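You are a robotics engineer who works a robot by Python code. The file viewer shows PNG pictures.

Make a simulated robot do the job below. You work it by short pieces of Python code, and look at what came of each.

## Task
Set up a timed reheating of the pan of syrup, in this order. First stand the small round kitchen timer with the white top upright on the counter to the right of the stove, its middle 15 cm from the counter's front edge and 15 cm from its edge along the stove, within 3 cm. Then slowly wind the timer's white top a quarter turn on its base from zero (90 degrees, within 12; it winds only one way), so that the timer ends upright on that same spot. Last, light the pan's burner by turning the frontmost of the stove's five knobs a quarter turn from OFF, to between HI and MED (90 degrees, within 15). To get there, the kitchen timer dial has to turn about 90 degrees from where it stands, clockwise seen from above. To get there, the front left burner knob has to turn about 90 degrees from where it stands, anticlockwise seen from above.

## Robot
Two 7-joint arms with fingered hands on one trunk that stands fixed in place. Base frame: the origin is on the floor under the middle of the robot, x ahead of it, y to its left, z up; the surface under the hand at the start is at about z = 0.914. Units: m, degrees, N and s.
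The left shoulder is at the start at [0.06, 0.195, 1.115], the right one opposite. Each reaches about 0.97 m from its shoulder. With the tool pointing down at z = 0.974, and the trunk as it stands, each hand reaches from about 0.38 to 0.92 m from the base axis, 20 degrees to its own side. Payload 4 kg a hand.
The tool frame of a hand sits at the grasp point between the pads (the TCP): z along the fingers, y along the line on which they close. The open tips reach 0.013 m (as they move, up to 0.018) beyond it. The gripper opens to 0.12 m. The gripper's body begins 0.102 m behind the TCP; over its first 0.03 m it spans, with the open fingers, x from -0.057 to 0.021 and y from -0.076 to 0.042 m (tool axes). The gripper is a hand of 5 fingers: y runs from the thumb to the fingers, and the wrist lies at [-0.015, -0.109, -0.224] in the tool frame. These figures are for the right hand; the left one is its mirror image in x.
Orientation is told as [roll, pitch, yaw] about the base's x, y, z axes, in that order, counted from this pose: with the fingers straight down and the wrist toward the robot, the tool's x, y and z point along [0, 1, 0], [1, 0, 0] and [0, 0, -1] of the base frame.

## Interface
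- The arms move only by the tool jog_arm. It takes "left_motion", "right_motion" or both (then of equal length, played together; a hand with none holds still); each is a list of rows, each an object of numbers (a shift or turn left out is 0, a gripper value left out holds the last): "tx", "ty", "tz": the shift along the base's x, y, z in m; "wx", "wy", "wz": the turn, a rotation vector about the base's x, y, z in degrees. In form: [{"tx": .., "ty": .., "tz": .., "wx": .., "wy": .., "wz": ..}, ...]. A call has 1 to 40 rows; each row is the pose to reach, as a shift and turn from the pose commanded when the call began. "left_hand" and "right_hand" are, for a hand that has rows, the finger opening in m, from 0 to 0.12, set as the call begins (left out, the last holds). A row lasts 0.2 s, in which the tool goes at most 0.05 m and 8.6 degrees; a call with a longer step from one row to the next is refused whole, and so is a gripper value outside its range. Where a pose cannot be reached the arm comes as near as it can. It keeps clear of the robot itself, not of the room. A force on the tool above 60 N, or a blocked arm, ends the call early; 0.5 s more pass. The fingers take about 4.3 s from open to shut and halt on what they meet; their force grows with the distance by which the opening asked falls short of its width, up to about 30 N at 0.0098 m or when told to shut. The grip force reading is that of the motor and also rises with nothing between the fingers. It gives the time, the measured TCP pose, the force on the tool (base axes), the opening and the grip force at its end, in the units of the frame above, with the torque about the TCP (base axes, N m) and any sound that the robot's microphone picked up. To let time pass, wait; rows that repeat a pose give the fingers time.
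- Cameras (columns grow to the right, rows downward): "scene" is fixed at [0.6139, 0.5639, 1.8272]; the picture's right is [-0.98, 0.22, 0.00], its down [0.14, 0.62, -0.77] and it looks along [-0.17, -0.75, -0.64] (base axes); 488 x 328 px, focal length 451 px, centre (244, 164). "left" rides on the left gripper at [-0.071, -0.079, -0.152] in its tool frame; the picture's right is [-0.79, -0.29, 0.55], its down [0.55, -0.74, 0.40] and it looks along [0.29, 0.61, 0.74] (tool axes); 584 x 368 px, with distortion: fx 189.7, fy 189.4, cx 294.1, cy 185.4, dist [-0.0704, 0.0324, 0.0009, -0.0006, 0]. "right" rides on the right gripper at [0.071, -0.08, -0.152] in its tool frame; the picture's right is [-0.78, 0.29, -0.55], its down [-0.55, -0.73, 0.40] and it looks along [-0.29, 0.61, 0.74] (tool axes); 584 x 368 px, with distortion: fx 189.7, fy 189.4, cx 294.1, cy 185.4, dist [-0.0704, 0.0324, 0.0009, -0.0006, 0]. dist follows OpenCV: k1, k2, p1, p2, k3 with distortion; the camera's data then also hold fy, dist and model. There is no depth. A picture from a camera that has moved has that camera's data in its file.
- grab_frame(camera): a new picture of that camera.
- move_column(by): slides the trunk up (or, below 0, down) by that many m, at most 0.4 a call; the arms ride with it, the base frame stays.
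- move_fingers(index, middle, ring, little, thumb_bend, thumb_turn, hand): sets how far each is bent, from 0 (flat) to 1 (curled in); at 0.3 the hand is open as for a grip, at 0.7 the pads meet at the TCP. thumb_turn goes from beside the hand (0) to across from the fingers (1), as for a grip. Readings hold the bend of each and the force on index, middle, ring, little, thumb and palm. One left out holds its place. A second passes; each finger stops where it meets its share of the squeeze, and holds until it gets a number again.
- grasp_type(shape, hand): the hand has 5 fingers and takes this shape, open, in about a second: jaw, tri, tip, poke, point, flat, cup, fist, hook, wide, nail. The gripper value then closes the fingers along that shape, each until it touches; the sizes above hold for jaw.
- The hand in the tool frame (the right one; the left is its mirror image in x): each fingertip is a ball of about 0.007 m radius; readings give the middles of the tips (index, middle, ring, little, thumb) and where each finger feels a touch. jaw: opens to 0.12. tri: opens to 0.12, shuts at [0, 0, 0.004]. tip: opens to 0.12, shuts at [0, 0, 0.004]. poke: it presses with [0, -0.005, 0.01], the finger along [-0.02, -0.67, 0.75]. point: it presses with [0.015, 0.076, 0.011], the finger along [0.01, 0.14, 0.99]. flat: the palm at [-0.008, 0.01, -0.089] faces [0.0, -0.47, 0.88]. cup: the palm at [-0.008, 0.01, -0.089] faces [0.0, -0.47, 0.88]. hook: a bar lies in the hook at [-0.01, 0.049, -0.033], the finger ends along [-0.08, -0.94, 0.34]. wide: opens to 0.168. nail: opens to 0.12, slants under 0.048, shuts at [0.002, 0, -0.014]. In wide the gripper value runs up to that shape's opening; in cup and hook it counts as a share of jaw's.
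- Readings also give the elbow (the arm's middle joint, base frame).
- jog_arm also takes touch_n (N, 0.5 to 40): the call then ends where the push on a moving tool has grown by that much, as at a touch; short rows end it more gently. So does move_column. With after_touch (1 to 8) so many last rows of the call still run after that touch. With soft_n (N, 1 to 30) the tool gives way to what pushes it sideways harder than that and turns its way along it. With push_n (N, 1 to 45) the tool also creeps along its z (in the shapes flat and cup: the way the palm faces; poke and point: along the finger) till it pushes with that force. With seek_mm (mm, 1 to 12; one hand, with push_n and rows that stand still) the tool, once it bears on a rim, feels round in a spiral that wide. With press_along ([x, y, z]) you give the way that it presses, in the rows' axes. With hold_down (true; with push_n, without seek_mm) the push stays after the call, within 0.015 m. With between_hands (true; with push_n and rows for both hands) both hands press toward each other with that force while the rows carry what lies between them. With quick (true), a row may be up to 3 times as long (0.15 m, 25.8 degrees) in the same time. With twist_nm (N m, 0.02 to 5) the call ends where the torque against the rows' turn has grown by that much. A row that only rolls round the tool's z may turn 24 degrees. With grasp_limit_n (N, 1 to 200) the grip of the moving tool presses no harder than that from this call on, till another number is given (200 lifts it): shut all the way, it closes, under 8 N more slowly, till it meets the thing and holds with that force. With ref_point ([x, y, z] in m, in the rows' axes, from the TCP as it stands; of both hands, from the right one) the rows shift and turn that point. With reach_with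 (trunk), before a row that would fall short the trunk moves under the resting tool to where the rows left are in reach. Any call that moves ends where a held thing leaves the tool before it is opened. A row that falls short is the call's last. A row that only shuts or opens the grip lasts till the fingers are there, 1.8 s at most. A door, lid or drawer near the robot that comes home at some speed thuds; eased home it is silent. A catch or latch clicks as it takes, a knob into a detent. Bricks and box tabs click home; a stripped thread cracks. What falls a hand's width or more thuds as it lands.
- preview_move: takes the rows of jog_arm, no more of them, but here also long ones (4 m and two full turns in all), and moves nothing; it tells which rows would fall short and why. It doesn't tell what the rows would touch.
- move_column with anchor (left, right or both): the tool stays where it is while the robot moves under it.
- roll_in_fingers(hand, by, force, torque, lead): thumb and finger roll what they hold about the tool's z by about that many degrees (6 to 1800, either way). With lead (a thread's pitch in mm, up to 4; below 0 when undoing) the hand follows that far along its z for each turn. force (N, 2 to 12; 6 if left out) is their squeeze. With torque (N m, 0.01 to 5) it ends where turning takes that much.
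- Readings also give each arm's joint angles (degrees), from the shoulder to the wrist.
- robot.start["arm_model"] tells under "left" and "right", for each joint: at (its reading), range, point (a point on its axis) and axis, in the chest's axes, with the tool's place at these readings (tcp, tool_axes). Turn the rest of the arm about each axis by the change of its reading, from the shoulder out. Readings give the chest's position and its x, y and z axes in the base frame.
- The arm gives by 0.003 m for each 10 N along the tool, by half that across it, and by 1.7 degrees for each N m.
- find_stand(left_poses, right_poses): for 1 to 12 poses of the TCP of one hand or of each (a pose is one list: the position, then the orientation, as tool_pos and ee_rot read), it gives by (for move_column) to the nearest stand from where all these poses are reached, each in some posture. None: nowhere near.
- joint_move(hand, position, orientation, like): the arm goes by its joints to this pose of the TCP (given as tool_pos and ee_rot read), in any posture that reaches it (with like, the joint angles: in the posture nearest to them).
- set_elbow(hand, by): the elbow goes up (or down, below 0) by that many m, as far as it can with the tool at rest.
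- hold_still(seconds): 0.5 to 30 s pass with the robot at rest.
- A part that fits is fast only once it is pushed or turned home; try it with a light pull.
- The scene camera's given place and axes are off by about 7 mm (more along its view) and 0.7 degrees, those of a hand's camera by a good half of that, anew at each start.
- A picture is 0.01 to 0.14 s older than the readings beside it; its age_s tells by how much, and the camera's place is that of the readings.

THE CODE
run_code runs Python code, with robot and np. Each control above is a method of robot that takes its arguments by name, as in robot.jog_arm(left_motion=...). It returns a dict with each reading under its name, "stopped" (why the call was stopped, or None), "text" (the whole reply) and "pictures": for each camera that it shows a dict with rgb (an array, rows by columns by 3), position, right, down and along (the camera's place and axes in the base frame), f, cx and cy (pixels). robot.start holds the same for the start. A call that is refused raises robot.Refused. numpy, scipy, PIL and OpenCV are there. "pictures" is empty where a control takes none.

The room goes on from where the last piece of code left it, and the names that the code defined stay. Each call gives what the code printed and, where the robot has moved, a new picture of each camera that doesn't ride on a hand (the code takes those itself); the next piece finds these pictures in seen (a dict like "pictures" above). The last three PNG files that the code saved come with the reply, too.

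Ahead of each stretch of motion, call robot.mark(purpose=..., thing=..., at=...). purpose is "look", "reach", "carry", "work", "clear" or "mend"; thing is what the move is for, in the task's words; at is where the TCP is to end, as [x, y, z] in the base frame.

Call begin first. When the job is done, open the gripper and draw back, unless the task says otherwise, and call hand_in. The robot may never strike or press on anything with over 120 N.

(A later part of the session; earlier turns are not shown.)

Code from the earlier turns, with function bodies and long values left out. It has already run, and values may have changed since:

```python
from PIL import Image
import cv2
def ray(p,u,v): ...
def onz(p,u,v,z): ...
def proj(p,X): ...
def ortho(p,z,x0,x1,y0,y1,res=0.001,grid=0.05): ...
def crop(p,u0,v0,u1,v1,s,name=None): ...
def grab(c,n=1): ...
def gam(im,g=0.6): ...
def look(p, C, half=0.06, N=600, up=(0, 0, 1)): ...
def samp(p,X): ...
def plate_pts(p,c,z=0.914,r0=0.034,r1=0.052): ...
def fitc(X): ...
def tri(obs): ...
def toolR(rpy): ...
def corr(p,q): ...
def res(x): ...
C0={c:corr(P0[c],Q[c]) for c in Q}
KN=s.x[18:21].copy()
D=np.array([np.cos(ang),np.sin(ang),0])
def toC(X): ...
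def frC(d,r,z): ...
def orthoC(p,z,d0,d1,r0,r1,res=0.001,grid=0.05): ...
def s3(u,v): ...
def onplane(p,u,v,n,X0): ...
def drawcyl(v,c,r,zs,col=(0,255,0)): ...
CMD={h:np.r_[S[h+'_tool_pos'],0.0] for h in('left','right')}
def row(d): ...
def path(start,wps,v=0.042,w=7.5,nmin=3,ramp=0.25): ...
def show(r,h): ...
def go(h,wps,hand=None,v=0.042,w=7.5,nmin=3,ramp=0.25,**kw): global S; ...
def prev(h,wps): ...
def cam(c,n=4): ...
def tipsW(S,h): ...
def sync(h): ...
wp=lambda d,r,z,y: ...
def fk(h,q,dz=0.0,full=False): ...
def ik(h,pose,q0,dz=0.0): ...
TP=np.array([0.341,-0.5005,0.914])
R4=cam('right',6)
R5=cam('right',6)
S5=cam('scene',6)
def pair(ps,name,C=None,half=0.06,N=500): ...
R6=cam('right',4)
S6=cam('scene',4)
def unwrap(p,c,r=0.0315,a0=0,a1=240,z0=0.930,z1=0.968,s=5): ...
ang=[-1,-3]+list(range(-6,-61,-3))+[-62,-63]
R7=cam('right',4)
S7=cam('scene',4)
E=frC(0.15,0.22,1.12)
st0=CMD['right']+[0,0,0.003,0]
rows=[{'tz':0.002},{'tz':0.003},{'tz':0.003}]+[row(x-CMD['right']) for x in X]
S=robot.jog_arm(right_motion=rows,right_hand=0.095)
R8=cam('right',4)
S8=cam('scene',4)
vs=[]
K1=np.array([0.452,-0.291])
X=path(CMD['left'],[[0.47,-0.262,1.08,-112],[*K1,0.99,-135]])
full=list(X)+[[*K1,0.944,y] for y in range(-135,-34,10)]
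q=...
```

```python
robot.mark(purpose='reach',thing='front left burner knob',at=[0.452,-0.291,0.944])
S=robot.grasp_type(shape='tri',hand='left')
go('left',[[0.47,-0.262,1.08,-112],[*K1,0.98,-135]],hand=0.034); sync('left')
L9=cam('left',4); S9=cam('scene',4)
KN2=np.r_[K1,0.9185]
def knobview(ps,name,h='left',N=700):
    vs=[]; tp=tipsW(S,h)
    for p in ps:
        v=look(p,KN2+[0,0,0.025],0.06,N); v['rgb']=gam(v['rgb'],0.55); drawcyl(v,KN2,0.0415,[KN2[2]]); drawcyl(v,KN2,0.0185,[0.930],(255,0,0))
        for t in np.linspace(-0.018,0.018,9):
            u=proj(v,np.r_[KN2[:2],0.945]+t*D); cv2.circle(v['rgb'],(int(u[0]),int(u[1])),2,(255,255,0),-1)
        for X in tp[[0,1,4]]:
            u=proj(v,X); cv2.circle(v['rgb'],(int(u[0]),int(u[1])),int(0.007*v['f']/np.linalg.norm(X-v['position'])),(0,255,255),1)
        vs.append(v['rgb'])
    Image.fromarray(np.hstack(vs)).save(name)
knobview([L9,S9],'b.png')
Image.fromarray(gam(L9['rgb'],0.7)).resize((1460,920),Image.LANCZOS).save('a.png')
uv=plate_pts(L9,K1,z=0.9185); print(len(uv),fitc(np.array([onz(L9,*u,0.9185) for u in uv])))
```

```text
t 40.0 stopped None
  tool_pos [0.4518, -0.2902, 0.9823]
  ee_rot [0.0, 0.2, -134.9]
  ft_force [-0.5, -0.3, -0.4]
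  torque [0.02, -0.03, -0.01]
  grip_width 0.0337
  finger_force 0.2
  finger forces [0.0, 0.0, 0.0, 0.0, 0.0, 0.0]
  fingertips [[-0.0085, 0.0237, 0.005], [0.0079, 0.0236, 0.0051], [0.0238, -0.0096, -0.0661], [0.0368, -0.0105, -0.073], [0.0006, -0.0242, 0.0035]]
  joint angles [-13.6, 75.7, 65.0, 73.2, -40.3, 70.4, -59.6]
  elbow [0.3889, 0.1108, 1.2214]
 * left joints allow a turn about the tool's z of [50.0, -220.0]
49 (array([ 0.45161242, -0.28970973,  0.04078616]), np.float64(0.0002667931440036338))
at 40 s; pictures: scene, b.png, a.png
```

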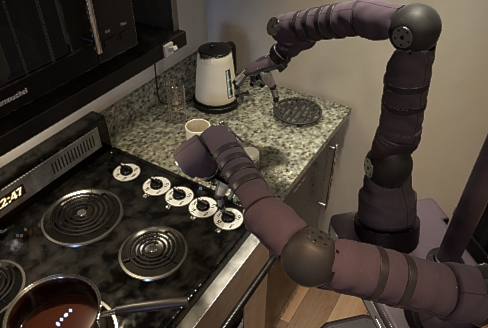

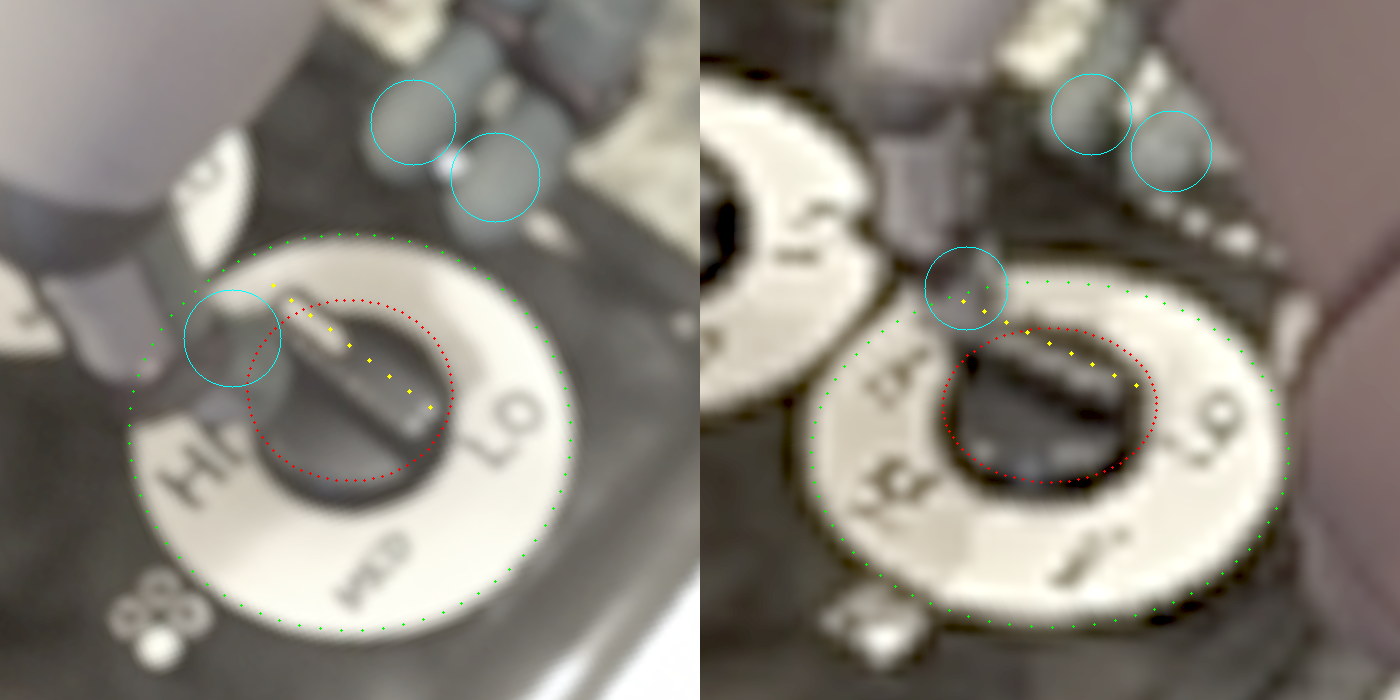

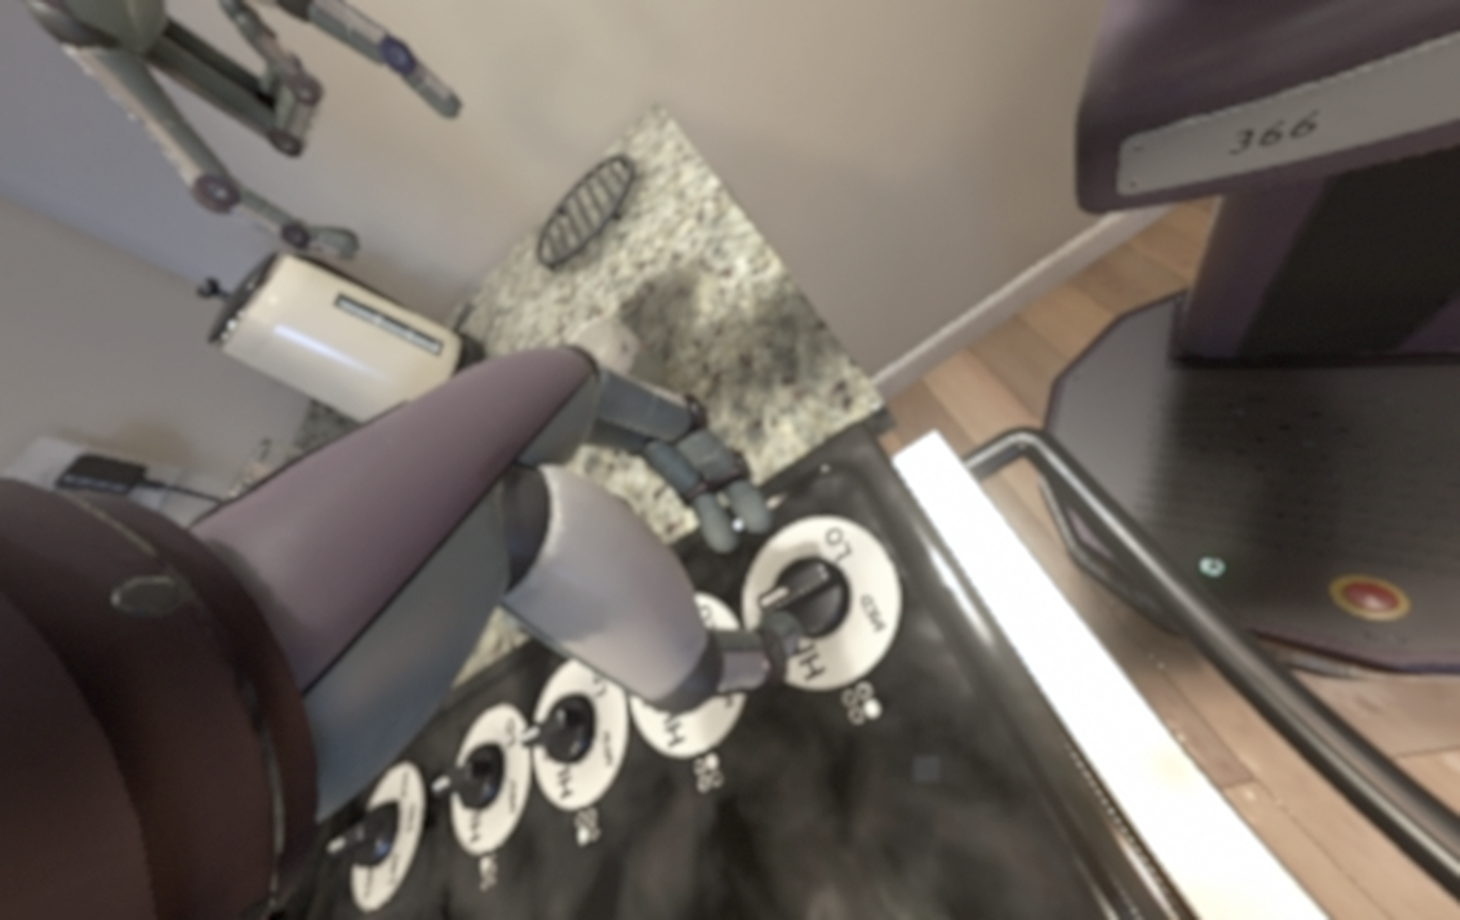

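```python
obs=[]
for nm,p in (('L9',L9),('R4',R4),('R5',R5),('R6',R6)):
    uv=plate_pts(p,K1,z=0.9185); q,e=fitc(np.array([onz(p,*u,0.9185) for u in uv])); print(nm,len(uv),q.round(4),round(e,4))
    obs.append((p,proj(p,[q[0],q[1],0.9185])))
for o in obs[1:]: print(tri([obs[0],o]))
vL=look(L9,KN2+[0,0,0.025],0.06,700); v4=look(R4,KN+[0,0,0.012],0.05,500); v6=look(R6,KN+[0,0,0.012],0.05,500)
print('white line mid',tri([(vL,(314,322)),(v4,(292,191))]),tri([(vL,(314,322)),(v6,(291,196))]))
```

```text
L9 49 [ 0.4516 -0.2897  0.0408] 0.0003
R4 34 [ 0.4533 -0.2896  0.0419] 0.0004
R5 37 [ 0.4537 -0.2905  0.042 ] 0.0005
R6 42 [ 0.4524 -0.2906  0.0418] 0.0006
(array([ 0.4521411 , -0.28995615,  0.9188644 ]), [0.0006, 0.0006])
(array([ 0.45247773, -0.29036688,  0.91862488]), [0.0011, 0.0011])
(array([ 0.45203179, -0.2902466 ,  0.9182544 ]), [0.0006, 0.0006])
white line mid (array([ 0.45868706, -0.29608376,  0.9459677 ]), [0.001, 0.001]) (array([ 0.45843622, -0.29651869,  0.94500883]), [0.0008, 0.0008])
at 40 s; pictures: none, as the robot has not moved
```

```python
K1=np.array([0.452,-0.290]); KN2=np.r_[K1,0.9185]
go('left',[[*K1,0.943,-135]],v=0.006,ramp=0.15,touch_n=4); sync('left')
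if not S['stopped']:
    S=robot.jog_arm(left_motion=[{'tz':0}],left_hand=0.0,grasp_limit_n=20); show(S,'left'); sync('left')
L10=cam('left',4); S10=cam('scene',4)
knobview([L10,S10],'b.png')
```

```text
t 42.3 stopped None
  tool_pos [0.45, -0.2888, 0.9412]
  ee_rot [-0.1, 0.2, -134.8]
  ft_force [-0.2, -0.6, 0.0]
  torque [-0.02, 0.0, -0.02]
  grip_width 0.0337
  finger_force 0.0
  finger forces [0.0, 0.0, 0.1, 0.0, 0.0, 0.0]
  fingertips [[-0.0085, 0.0237, 0.005], [0.0079, 0.0236, 0.0051], [0.0238, -0.0096, -0.0661], [0.0368, -0.0105, -0.073], [0.0006, -0.0242, 0.0035]]
  joint angles [-12.0, 78.6, 63.6, 75.2, -42.7, 67.2, -60.3]
  elbow [0.3958, 0.1177, 1.2017]
 * left joints allow a turn about the tool's z of [50.0, -120.0]
t 43.2 stopped None
  tool_pos [0.4502, -0.29, 0.9422]
  ee_rot [0.0, 0.1, -134.8]
  ft_force [-1.9, -0.9, 4.3]
  torque [0.03, 0.0, 0.0]
  grip_width 0.0242
  finger_force 5.0
  finger forces [1.7, 2.7, 0.1, 0.0, 3.2, 0.0]
  fingertips [[-0.0083, 0.0179, 0.0054], [0.0086, 0.0219, 0.0044], [0.0237, -0.01, -0.0702], [0.0365, -0.0099, -0.0763], [-0.0005, -0.0181, 0.0034]]
  joint angles [-12.1, 78.6, 63.6, 75.2, -42.7, 67.3, -60.3]
  elbow [0.3959, 0.1146, 1.2027]
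 * left_mean force [-0.87, -0.65, 1.65]
 * left_touch [[-0.0071, 0.0163, 0.0101], [0.0049, 0.0181, 0.0111], None, None, [0.0005, -0.0173, 0.01]]
 * right_mean force [0.22, 0.13, 0.03]
 * left joints allow a turn about the tool's z of [50.0, -120.0]
at 43 s; pictures: scene, b.png
```

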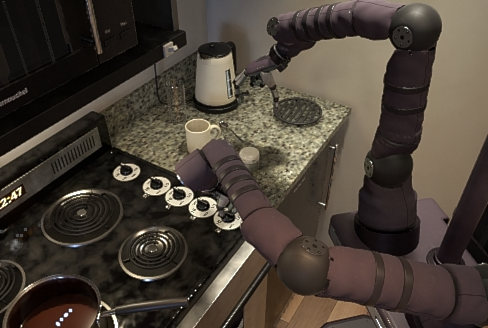

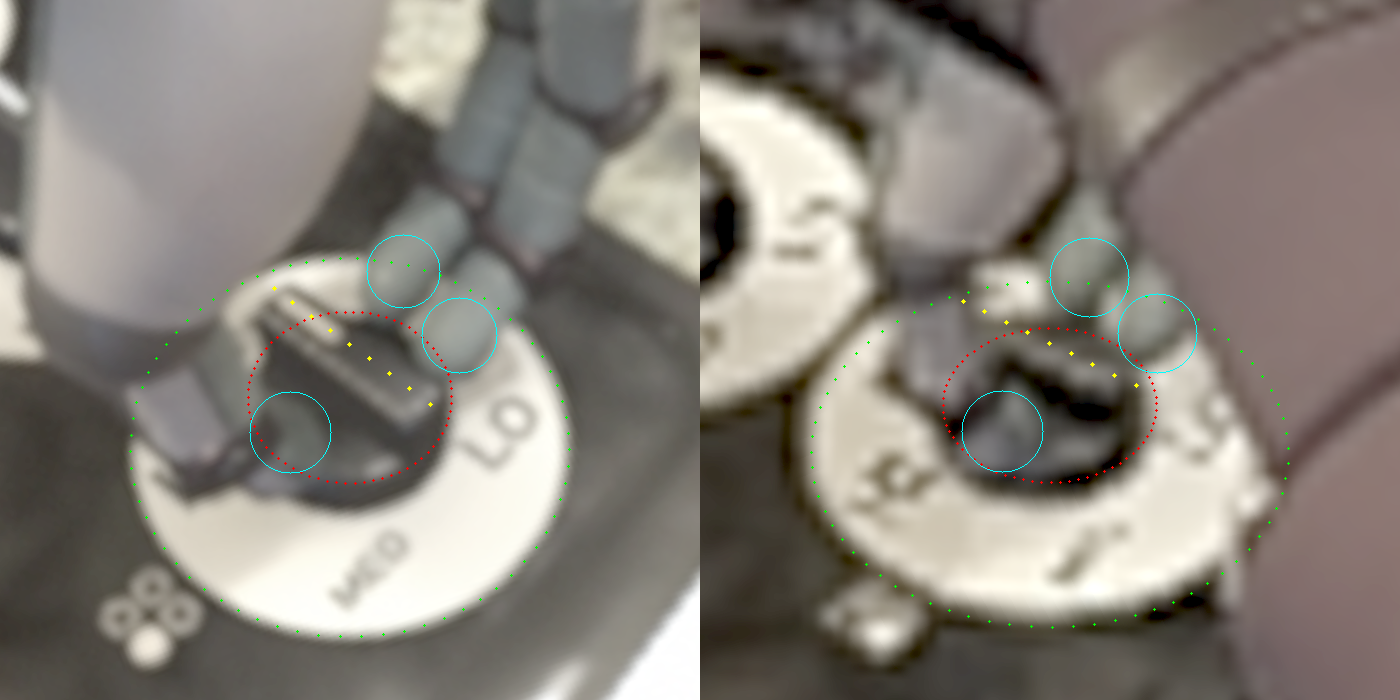

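```python
S=robot.jog_arm(left_motion=[{'tx':0.001,'tz':0.003}]*4,left_hand=0.0,grasp_limit_n=20); show(S,'left'); sync('left')
L10=cam('left',4); S10=cam('scene',4)
knobview([L10,S10],'b.png')
```

```text
t 44.6 stopped None
  tool_pos [0.451, -0.2886, 0.9438]
  ee_rot [-0.1, 0.0, -135.0]
  ft_force [-3.6, -1.2, -0.5]
  torque [-0.05, 0.05, -0.01]
  grip_width 0.0213
  finger_force 16.2
  finger forces [5.1, 6.1, 0.1, 0.0, 7.8, 0.0]
  fingertips [[-0.0083, 0.0179, 0.0054], [0.0099, 0.0213, 0.0049], [0.0237, -0.0077, -0.0745], [0.0371, -0.0081, -0.0801], [-0.0001, -0.0146, 0.0024]]
  joint angles [-12.1, 78.5, 63.8, 75.0, -42.4, 67.6, -60.3]
  elbow [0.3934, 0.1117, 1.2049]
 * left_mean force [-2.15, -2.35, -0.07]
 * left_touch [[-0.0035, 0.0185, 0.0112], [0.004, 0.0183, 0.0116], None, None, [0.0028, -0.0164, 0.0125]]
 * right_mean force [0.18, 0.03, 0.15]
 * left joints allow a turn about the tool's z of [50.0, -120.0]
at 45 s; pictures: scene, b.png
```

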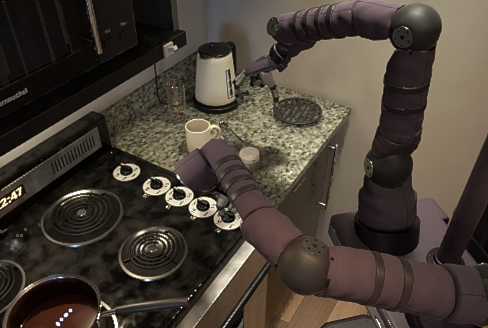

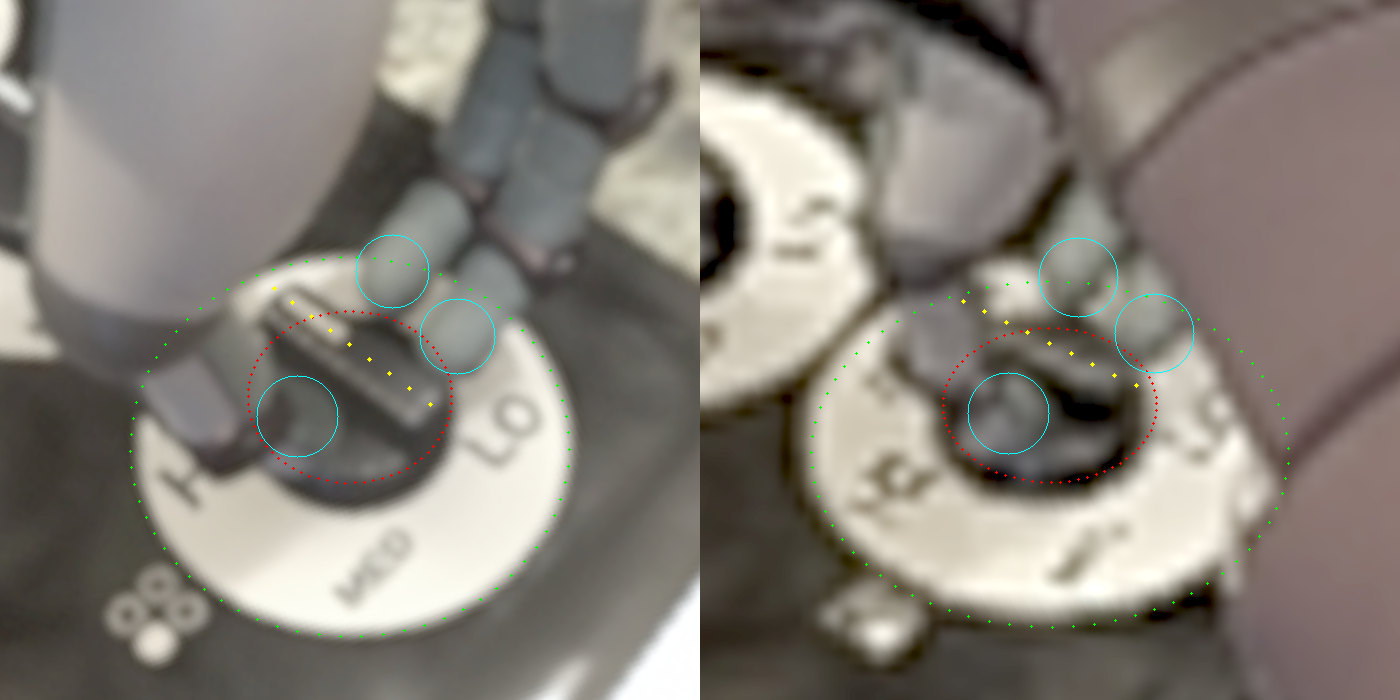

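```python
S=robot.jog_arm(left_motion=[{'tz':0.003}]*4,left_hand=0.0,grasp_limit_n=20); show(S,'left'); sync('left')
L10=cam('left',4); S10=cam('scene',4)
knobview([L10,S10],'b.png')
```

```text
t 45.8 stopped None
  tool_pos [0.4511, -0.2892, 0.9458]
  ee_rot [-0.1, 0.0, -134.9]
  ft_force [-1.7, -2.9, -2.5]
  torque [-0.05, 0.03, 0.0]
  grip_width 0.0108
  finger_force 20.0
  finger forces [10.2, 6.5, 0.0, 0.1, 13.3, 0.0]
  fingertips [[-0.0091, 0.0112, 0.0033], [0.0093, 0.0126, 0.004], [0.0245, -0.0062, -0.0777], [0.0381, -0.0068, -0.0833], [-0.001, -0.0092, 0.0016]]
  joint angles [-12.2, 78.3, 63.8, 74.9, -42.4, 67.7, -60.3]
  elbow [0.3947, 0.1143, 1.205]
 * left_mean force [-2.4, -2.3, -2.38]
 * left_touch [[-0.0091, 0.0074, 0.0036], [0.0084, 0.0071, 0.0042], None, None, [-0.0005, -0.0041, 0.0018]]
 * right_mean force [-0.02, -0.23, -0.12]
 * left joints allow a turn about the tool's z of [50.0, -130.0]
at 46 s; pictures: scene, b.png
```

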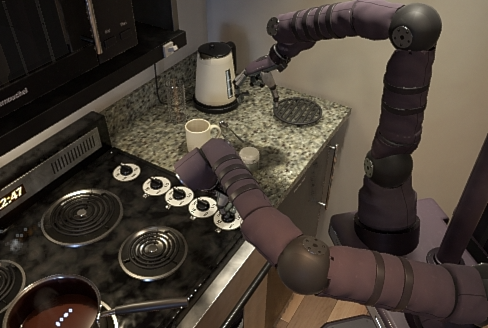

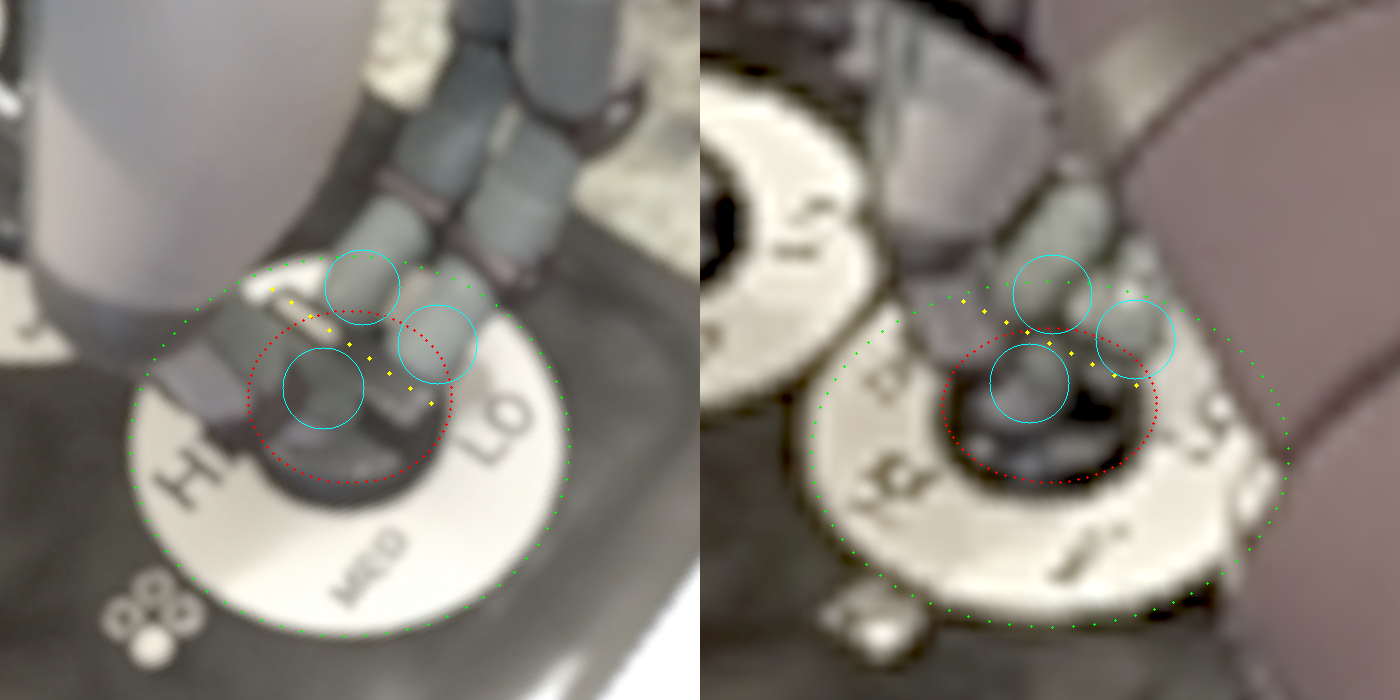

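```python
robot.mark(purpose='work',thing='front left burner knob',at=[0.4505,-0.290,0.9445])
ang=[1,3,6,9,12,15,19]+list(np.linspace(23,87,16))+[90,91]
rows=[{'tx':-0.0007,'ty':-0.001,'tz':-0.0015,'wz':float(a)} for a in ang]
S=robot.jog_arm(left_motion=rows,twist_nm=0.22); show(S,'left'); sync('left')
L11=cam('left',4); S11=cam('scene',4)
knobview([L11,S11],'b.png')
```

```text
t 51.2 stopped None
  tool_pos [0.4495, -0.2917, 0.9467]
  ee_rot [-0.4, 0.1, -44.1]
  ft_force [-3.2, -1.7, -1.7]
  torque [0.0, -0.04, -0.05]
  grip_width 0.0102
  finger_force 19.5
  finger forces [8.9, 5.1, 0.1, 0.0, 15.7, 0.1]
  fingertips [[-0.0079, 0.0105, 0.0046], [0.0093, 0.0126, 0.004], [0.0242, -0.0058, -0.0793], [0.0381, -0.0068, -0.0833], [0.0005, -0.0101, 0.0024]]
  joint angles [-72.3, 52.3, -20.4, 106.9, -36.2, 4.6, 49.2]
  elbow [0.1625, -0.0069, 1.3912]
 * left_touch [[-0.0087, 0.0056, 0.0042], [0.0084, 0.0074, 0.0037], None, None, [-0.0012, -0.005, 0.0012]]
 * left joints allow a turn about the tool's z of [140.0, -30.0]
at 51 s; pictures: scene, b.png
```

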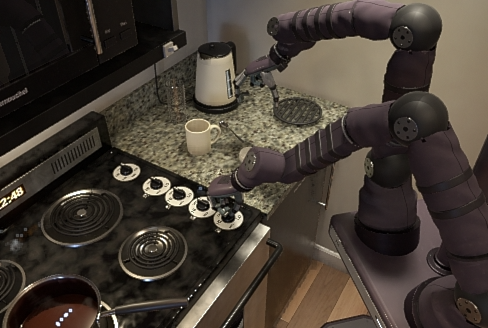

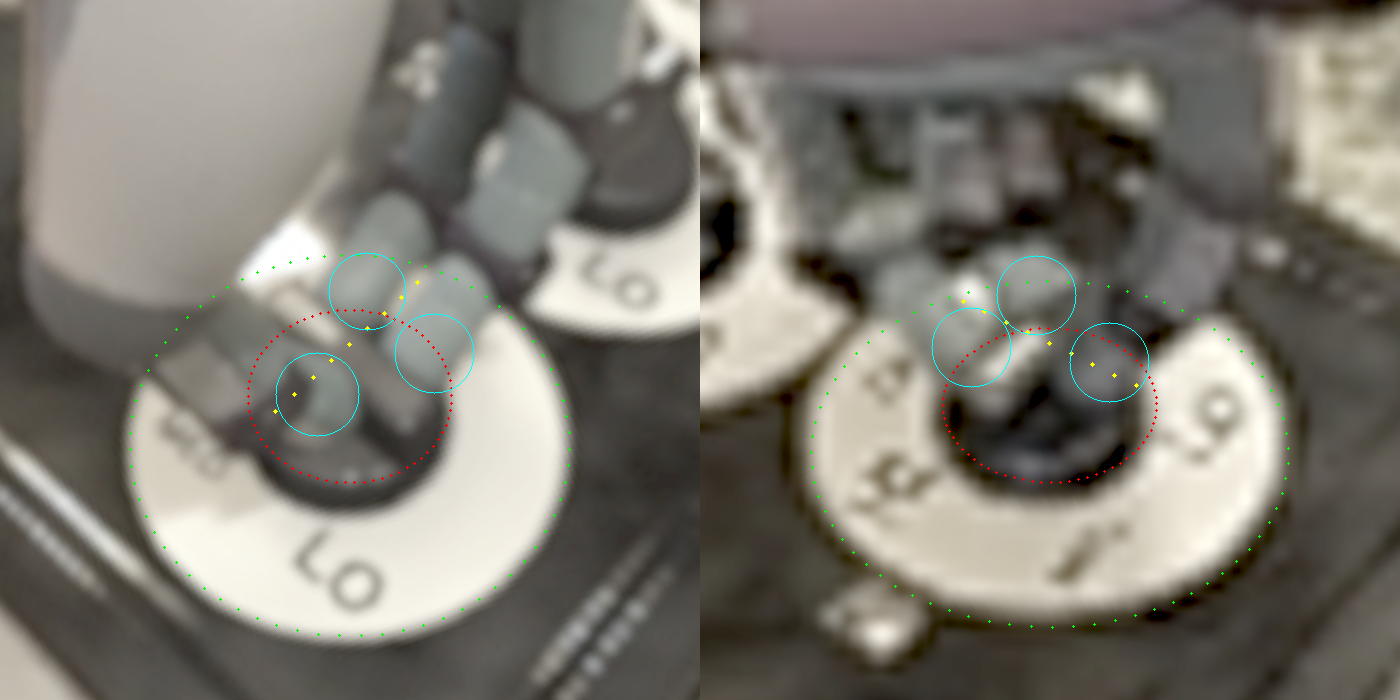

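```python
kc=toC(KN2)
def ktop(ps,name):
    Image.fromarray(np.hstack([orthoC(p,0.9445,kc[0]-0.04,kc[0]+0.04,kc[1]-0.04,kc[1]+0.04,res=0.00016,grid=0.02)[:499,:499] for p in ps])).save(name)
ktop([L9,L11,S11],'a.png')
```

```text
at 51 s; pictures: a.png
```

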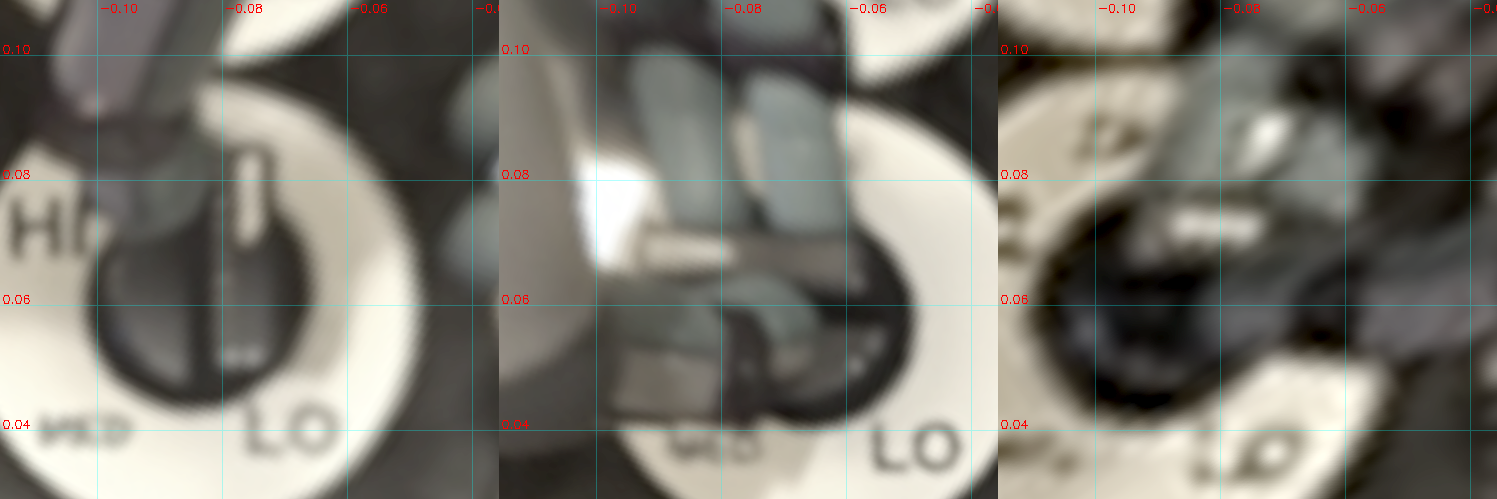

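```python
E=[0.465,-0.235,1.12]
robot.mark(purpose='clear',thing='front left burner knob',at=E)
y=CMD['left'][3]
X=path(CMD['left'],[[*CMD['left'][:2],0.99,y],[*E,y]],v=0.03,ramp=0.3)
rows=[{'tz':0}]*2+[row(x-CMD['left']) for x in X]
print(robot.preview_move(left_motion=rows)['text'])
S=robot.jog_arm(left_motion=rows,left_hand=0.07); show(S,'left'); sync('left')
L12=cam('left',4); S12=cam('scene',4); R12=cam('right',4)
ktop([L12,S12,R12],'a.png')
Image.fromarray(np.hstack([orthoC(p,0.914,-0.08,0.45,-0.15,0.3,res=0.0009) for p in (S12,R12,L12)])).save('b.png')
top=np.hstack([gam(look(p,TP+[0,0,0.035],0.06,389)['rgb'],0.8) for p in (S8,S12,L12)])
bot=np.hstack([gam(C0['left']['rgb'],0.8),gam(L12['rgb'],0.8)])[:,:1167]
Image.fromarray(np.vstack([top,bot])).save('c.png')
```

```text
every row is in reach
left fingertips at the last pose, as now bent (base frame): [[0.469, -0.246, 1.116], [0.483, -0.235, 1.116], [0.48, -0.212, 1.199], [0.489, -0.201, 1.204], [0.461, -0.226, 1.118]]
t 55.7 stopped None
  tool_pos [0.4681, -0.2338, 1.1221]
  ee_rot [0.0, -0.1, -44.1]
  ft_force [-0.7, 0.3, 0.1]
  torque [0.01, -0.01, -0.01]
  grip_width 0.0697
  finger_force 0.0
  finger forces [0.0, 0.0, 0.0, 0.0, 0.0, 0.0]
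  fingertips [[-0.008, 0.0417, 0.0049], [0.0095, 0.0417, 0.0054], [0.0237, -0.0097, -0.0663], [0.037, -0.0107, -0.0734], [0.0003, -0.0435, 0.0035]]
  joint angles [-57.9, 30.4, -3.2, 102.4, -31.6, 29.9, 32.0]
  elbow [0.1743, 0.1261, 1.4447]
 * left joints allow a turn about the tool's z of [120.0, -130.0]
at 56 s; pictures: scene, a.png, b.png, c.png
```

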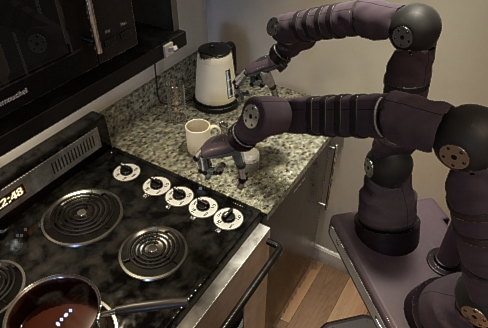

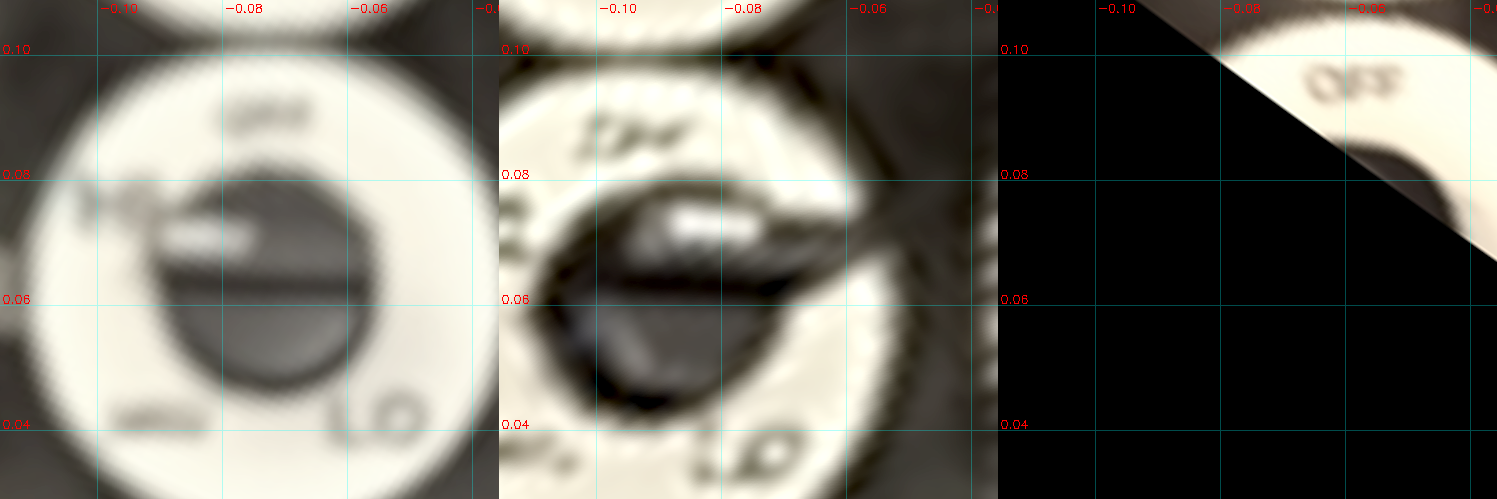

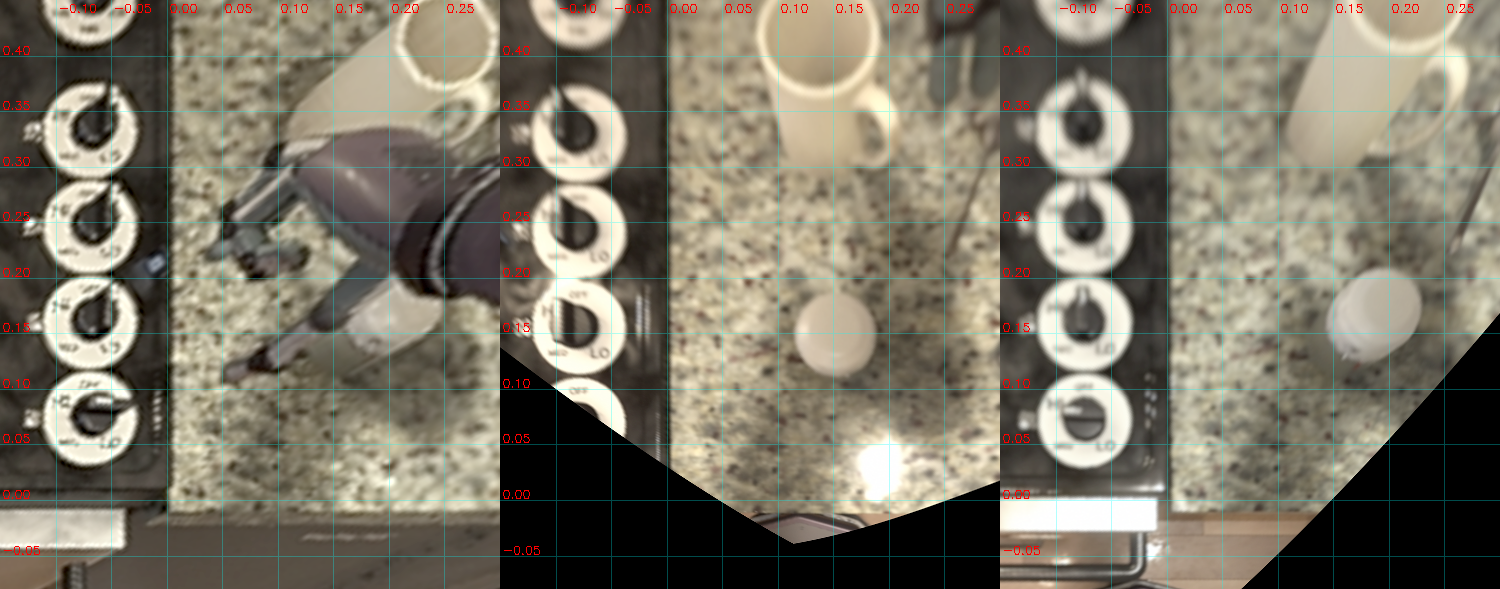

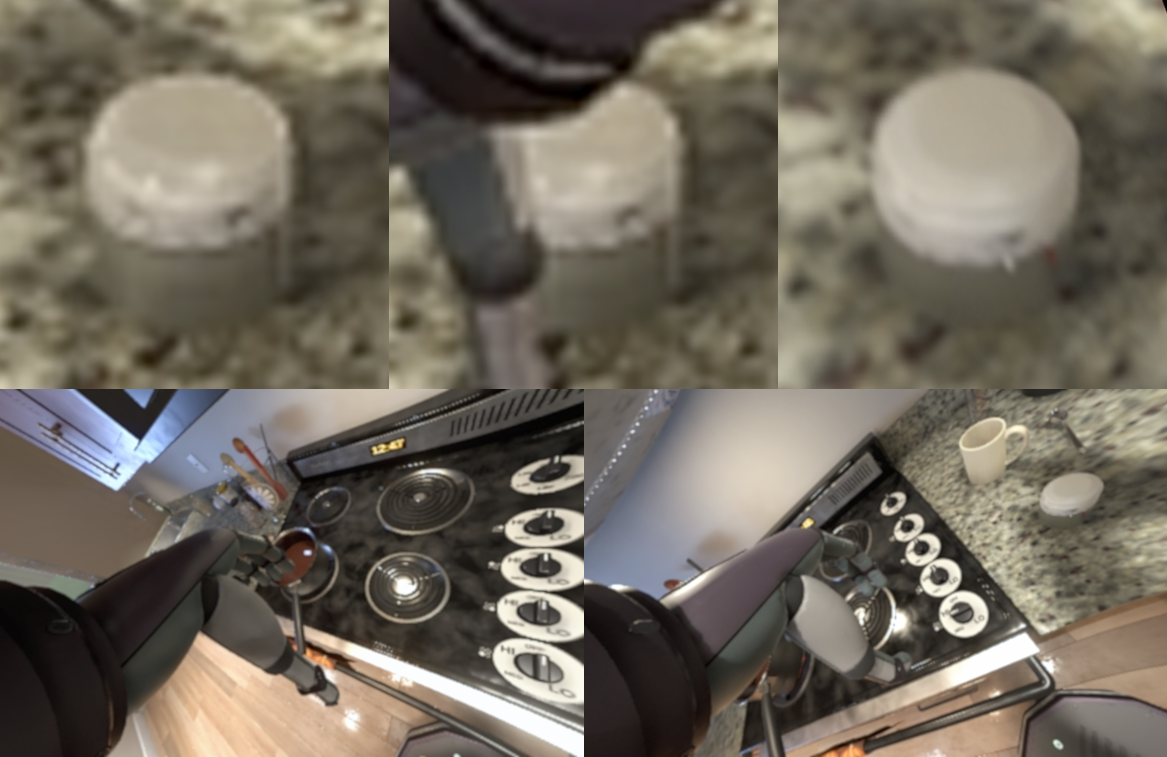

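```python
Image.fromarray(unwrap(L12,TP,z0=0.925,z1=0.975)).save('a.png')
crop(L12,140,220,280,350,7,'b.png')
Image.fromarray(np.hstack([gam(crop(p,130,30,360,240,3),0.7) for p in (C0['scene'],S12)])).save('c.png')
```

```text
at 56 s; pictures: a.png, b.png, c.png
```

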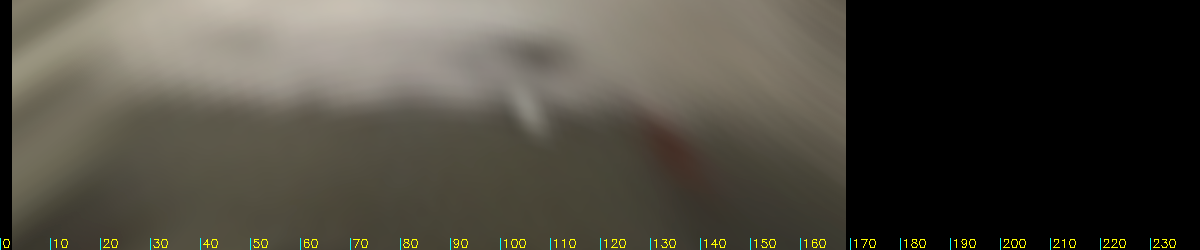

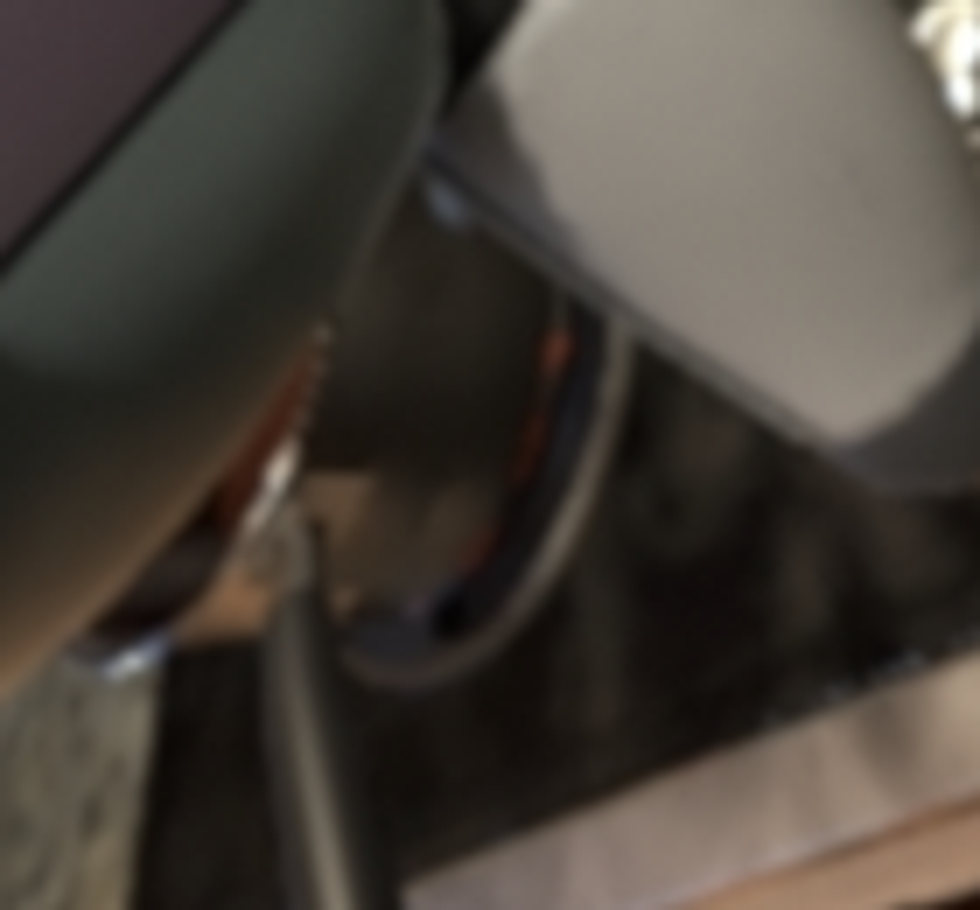

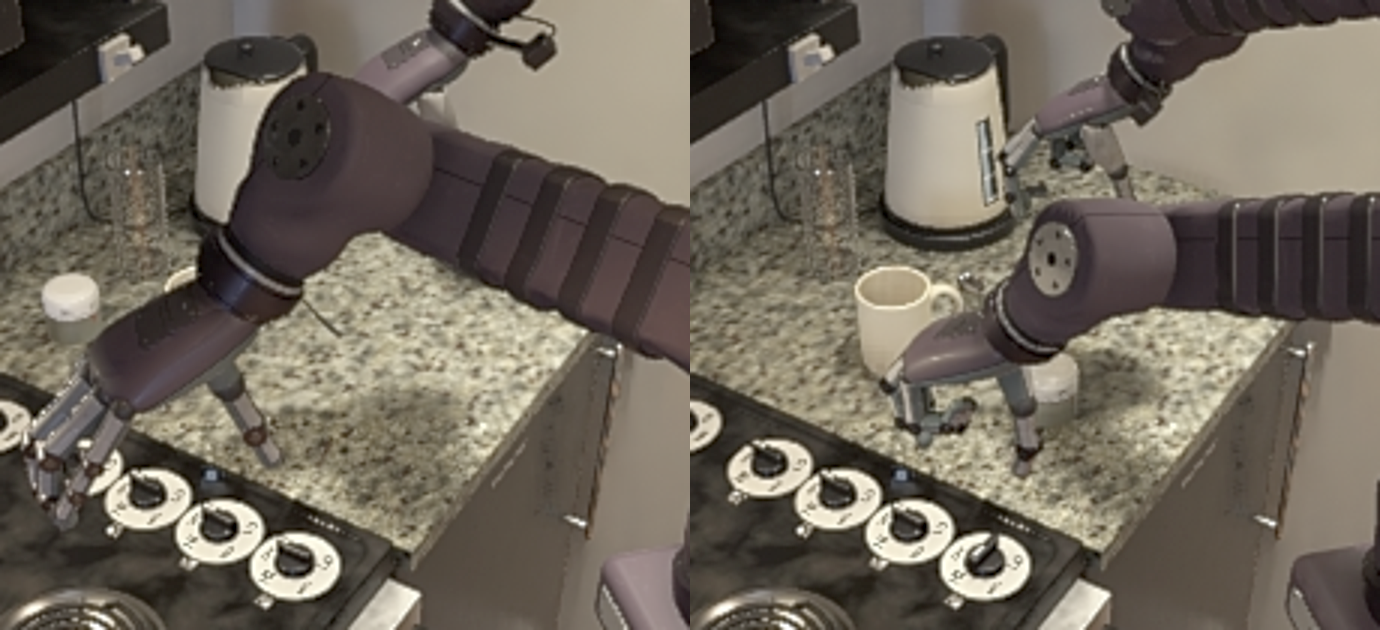

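Request:
hand_in()

```text
Handed in.
```

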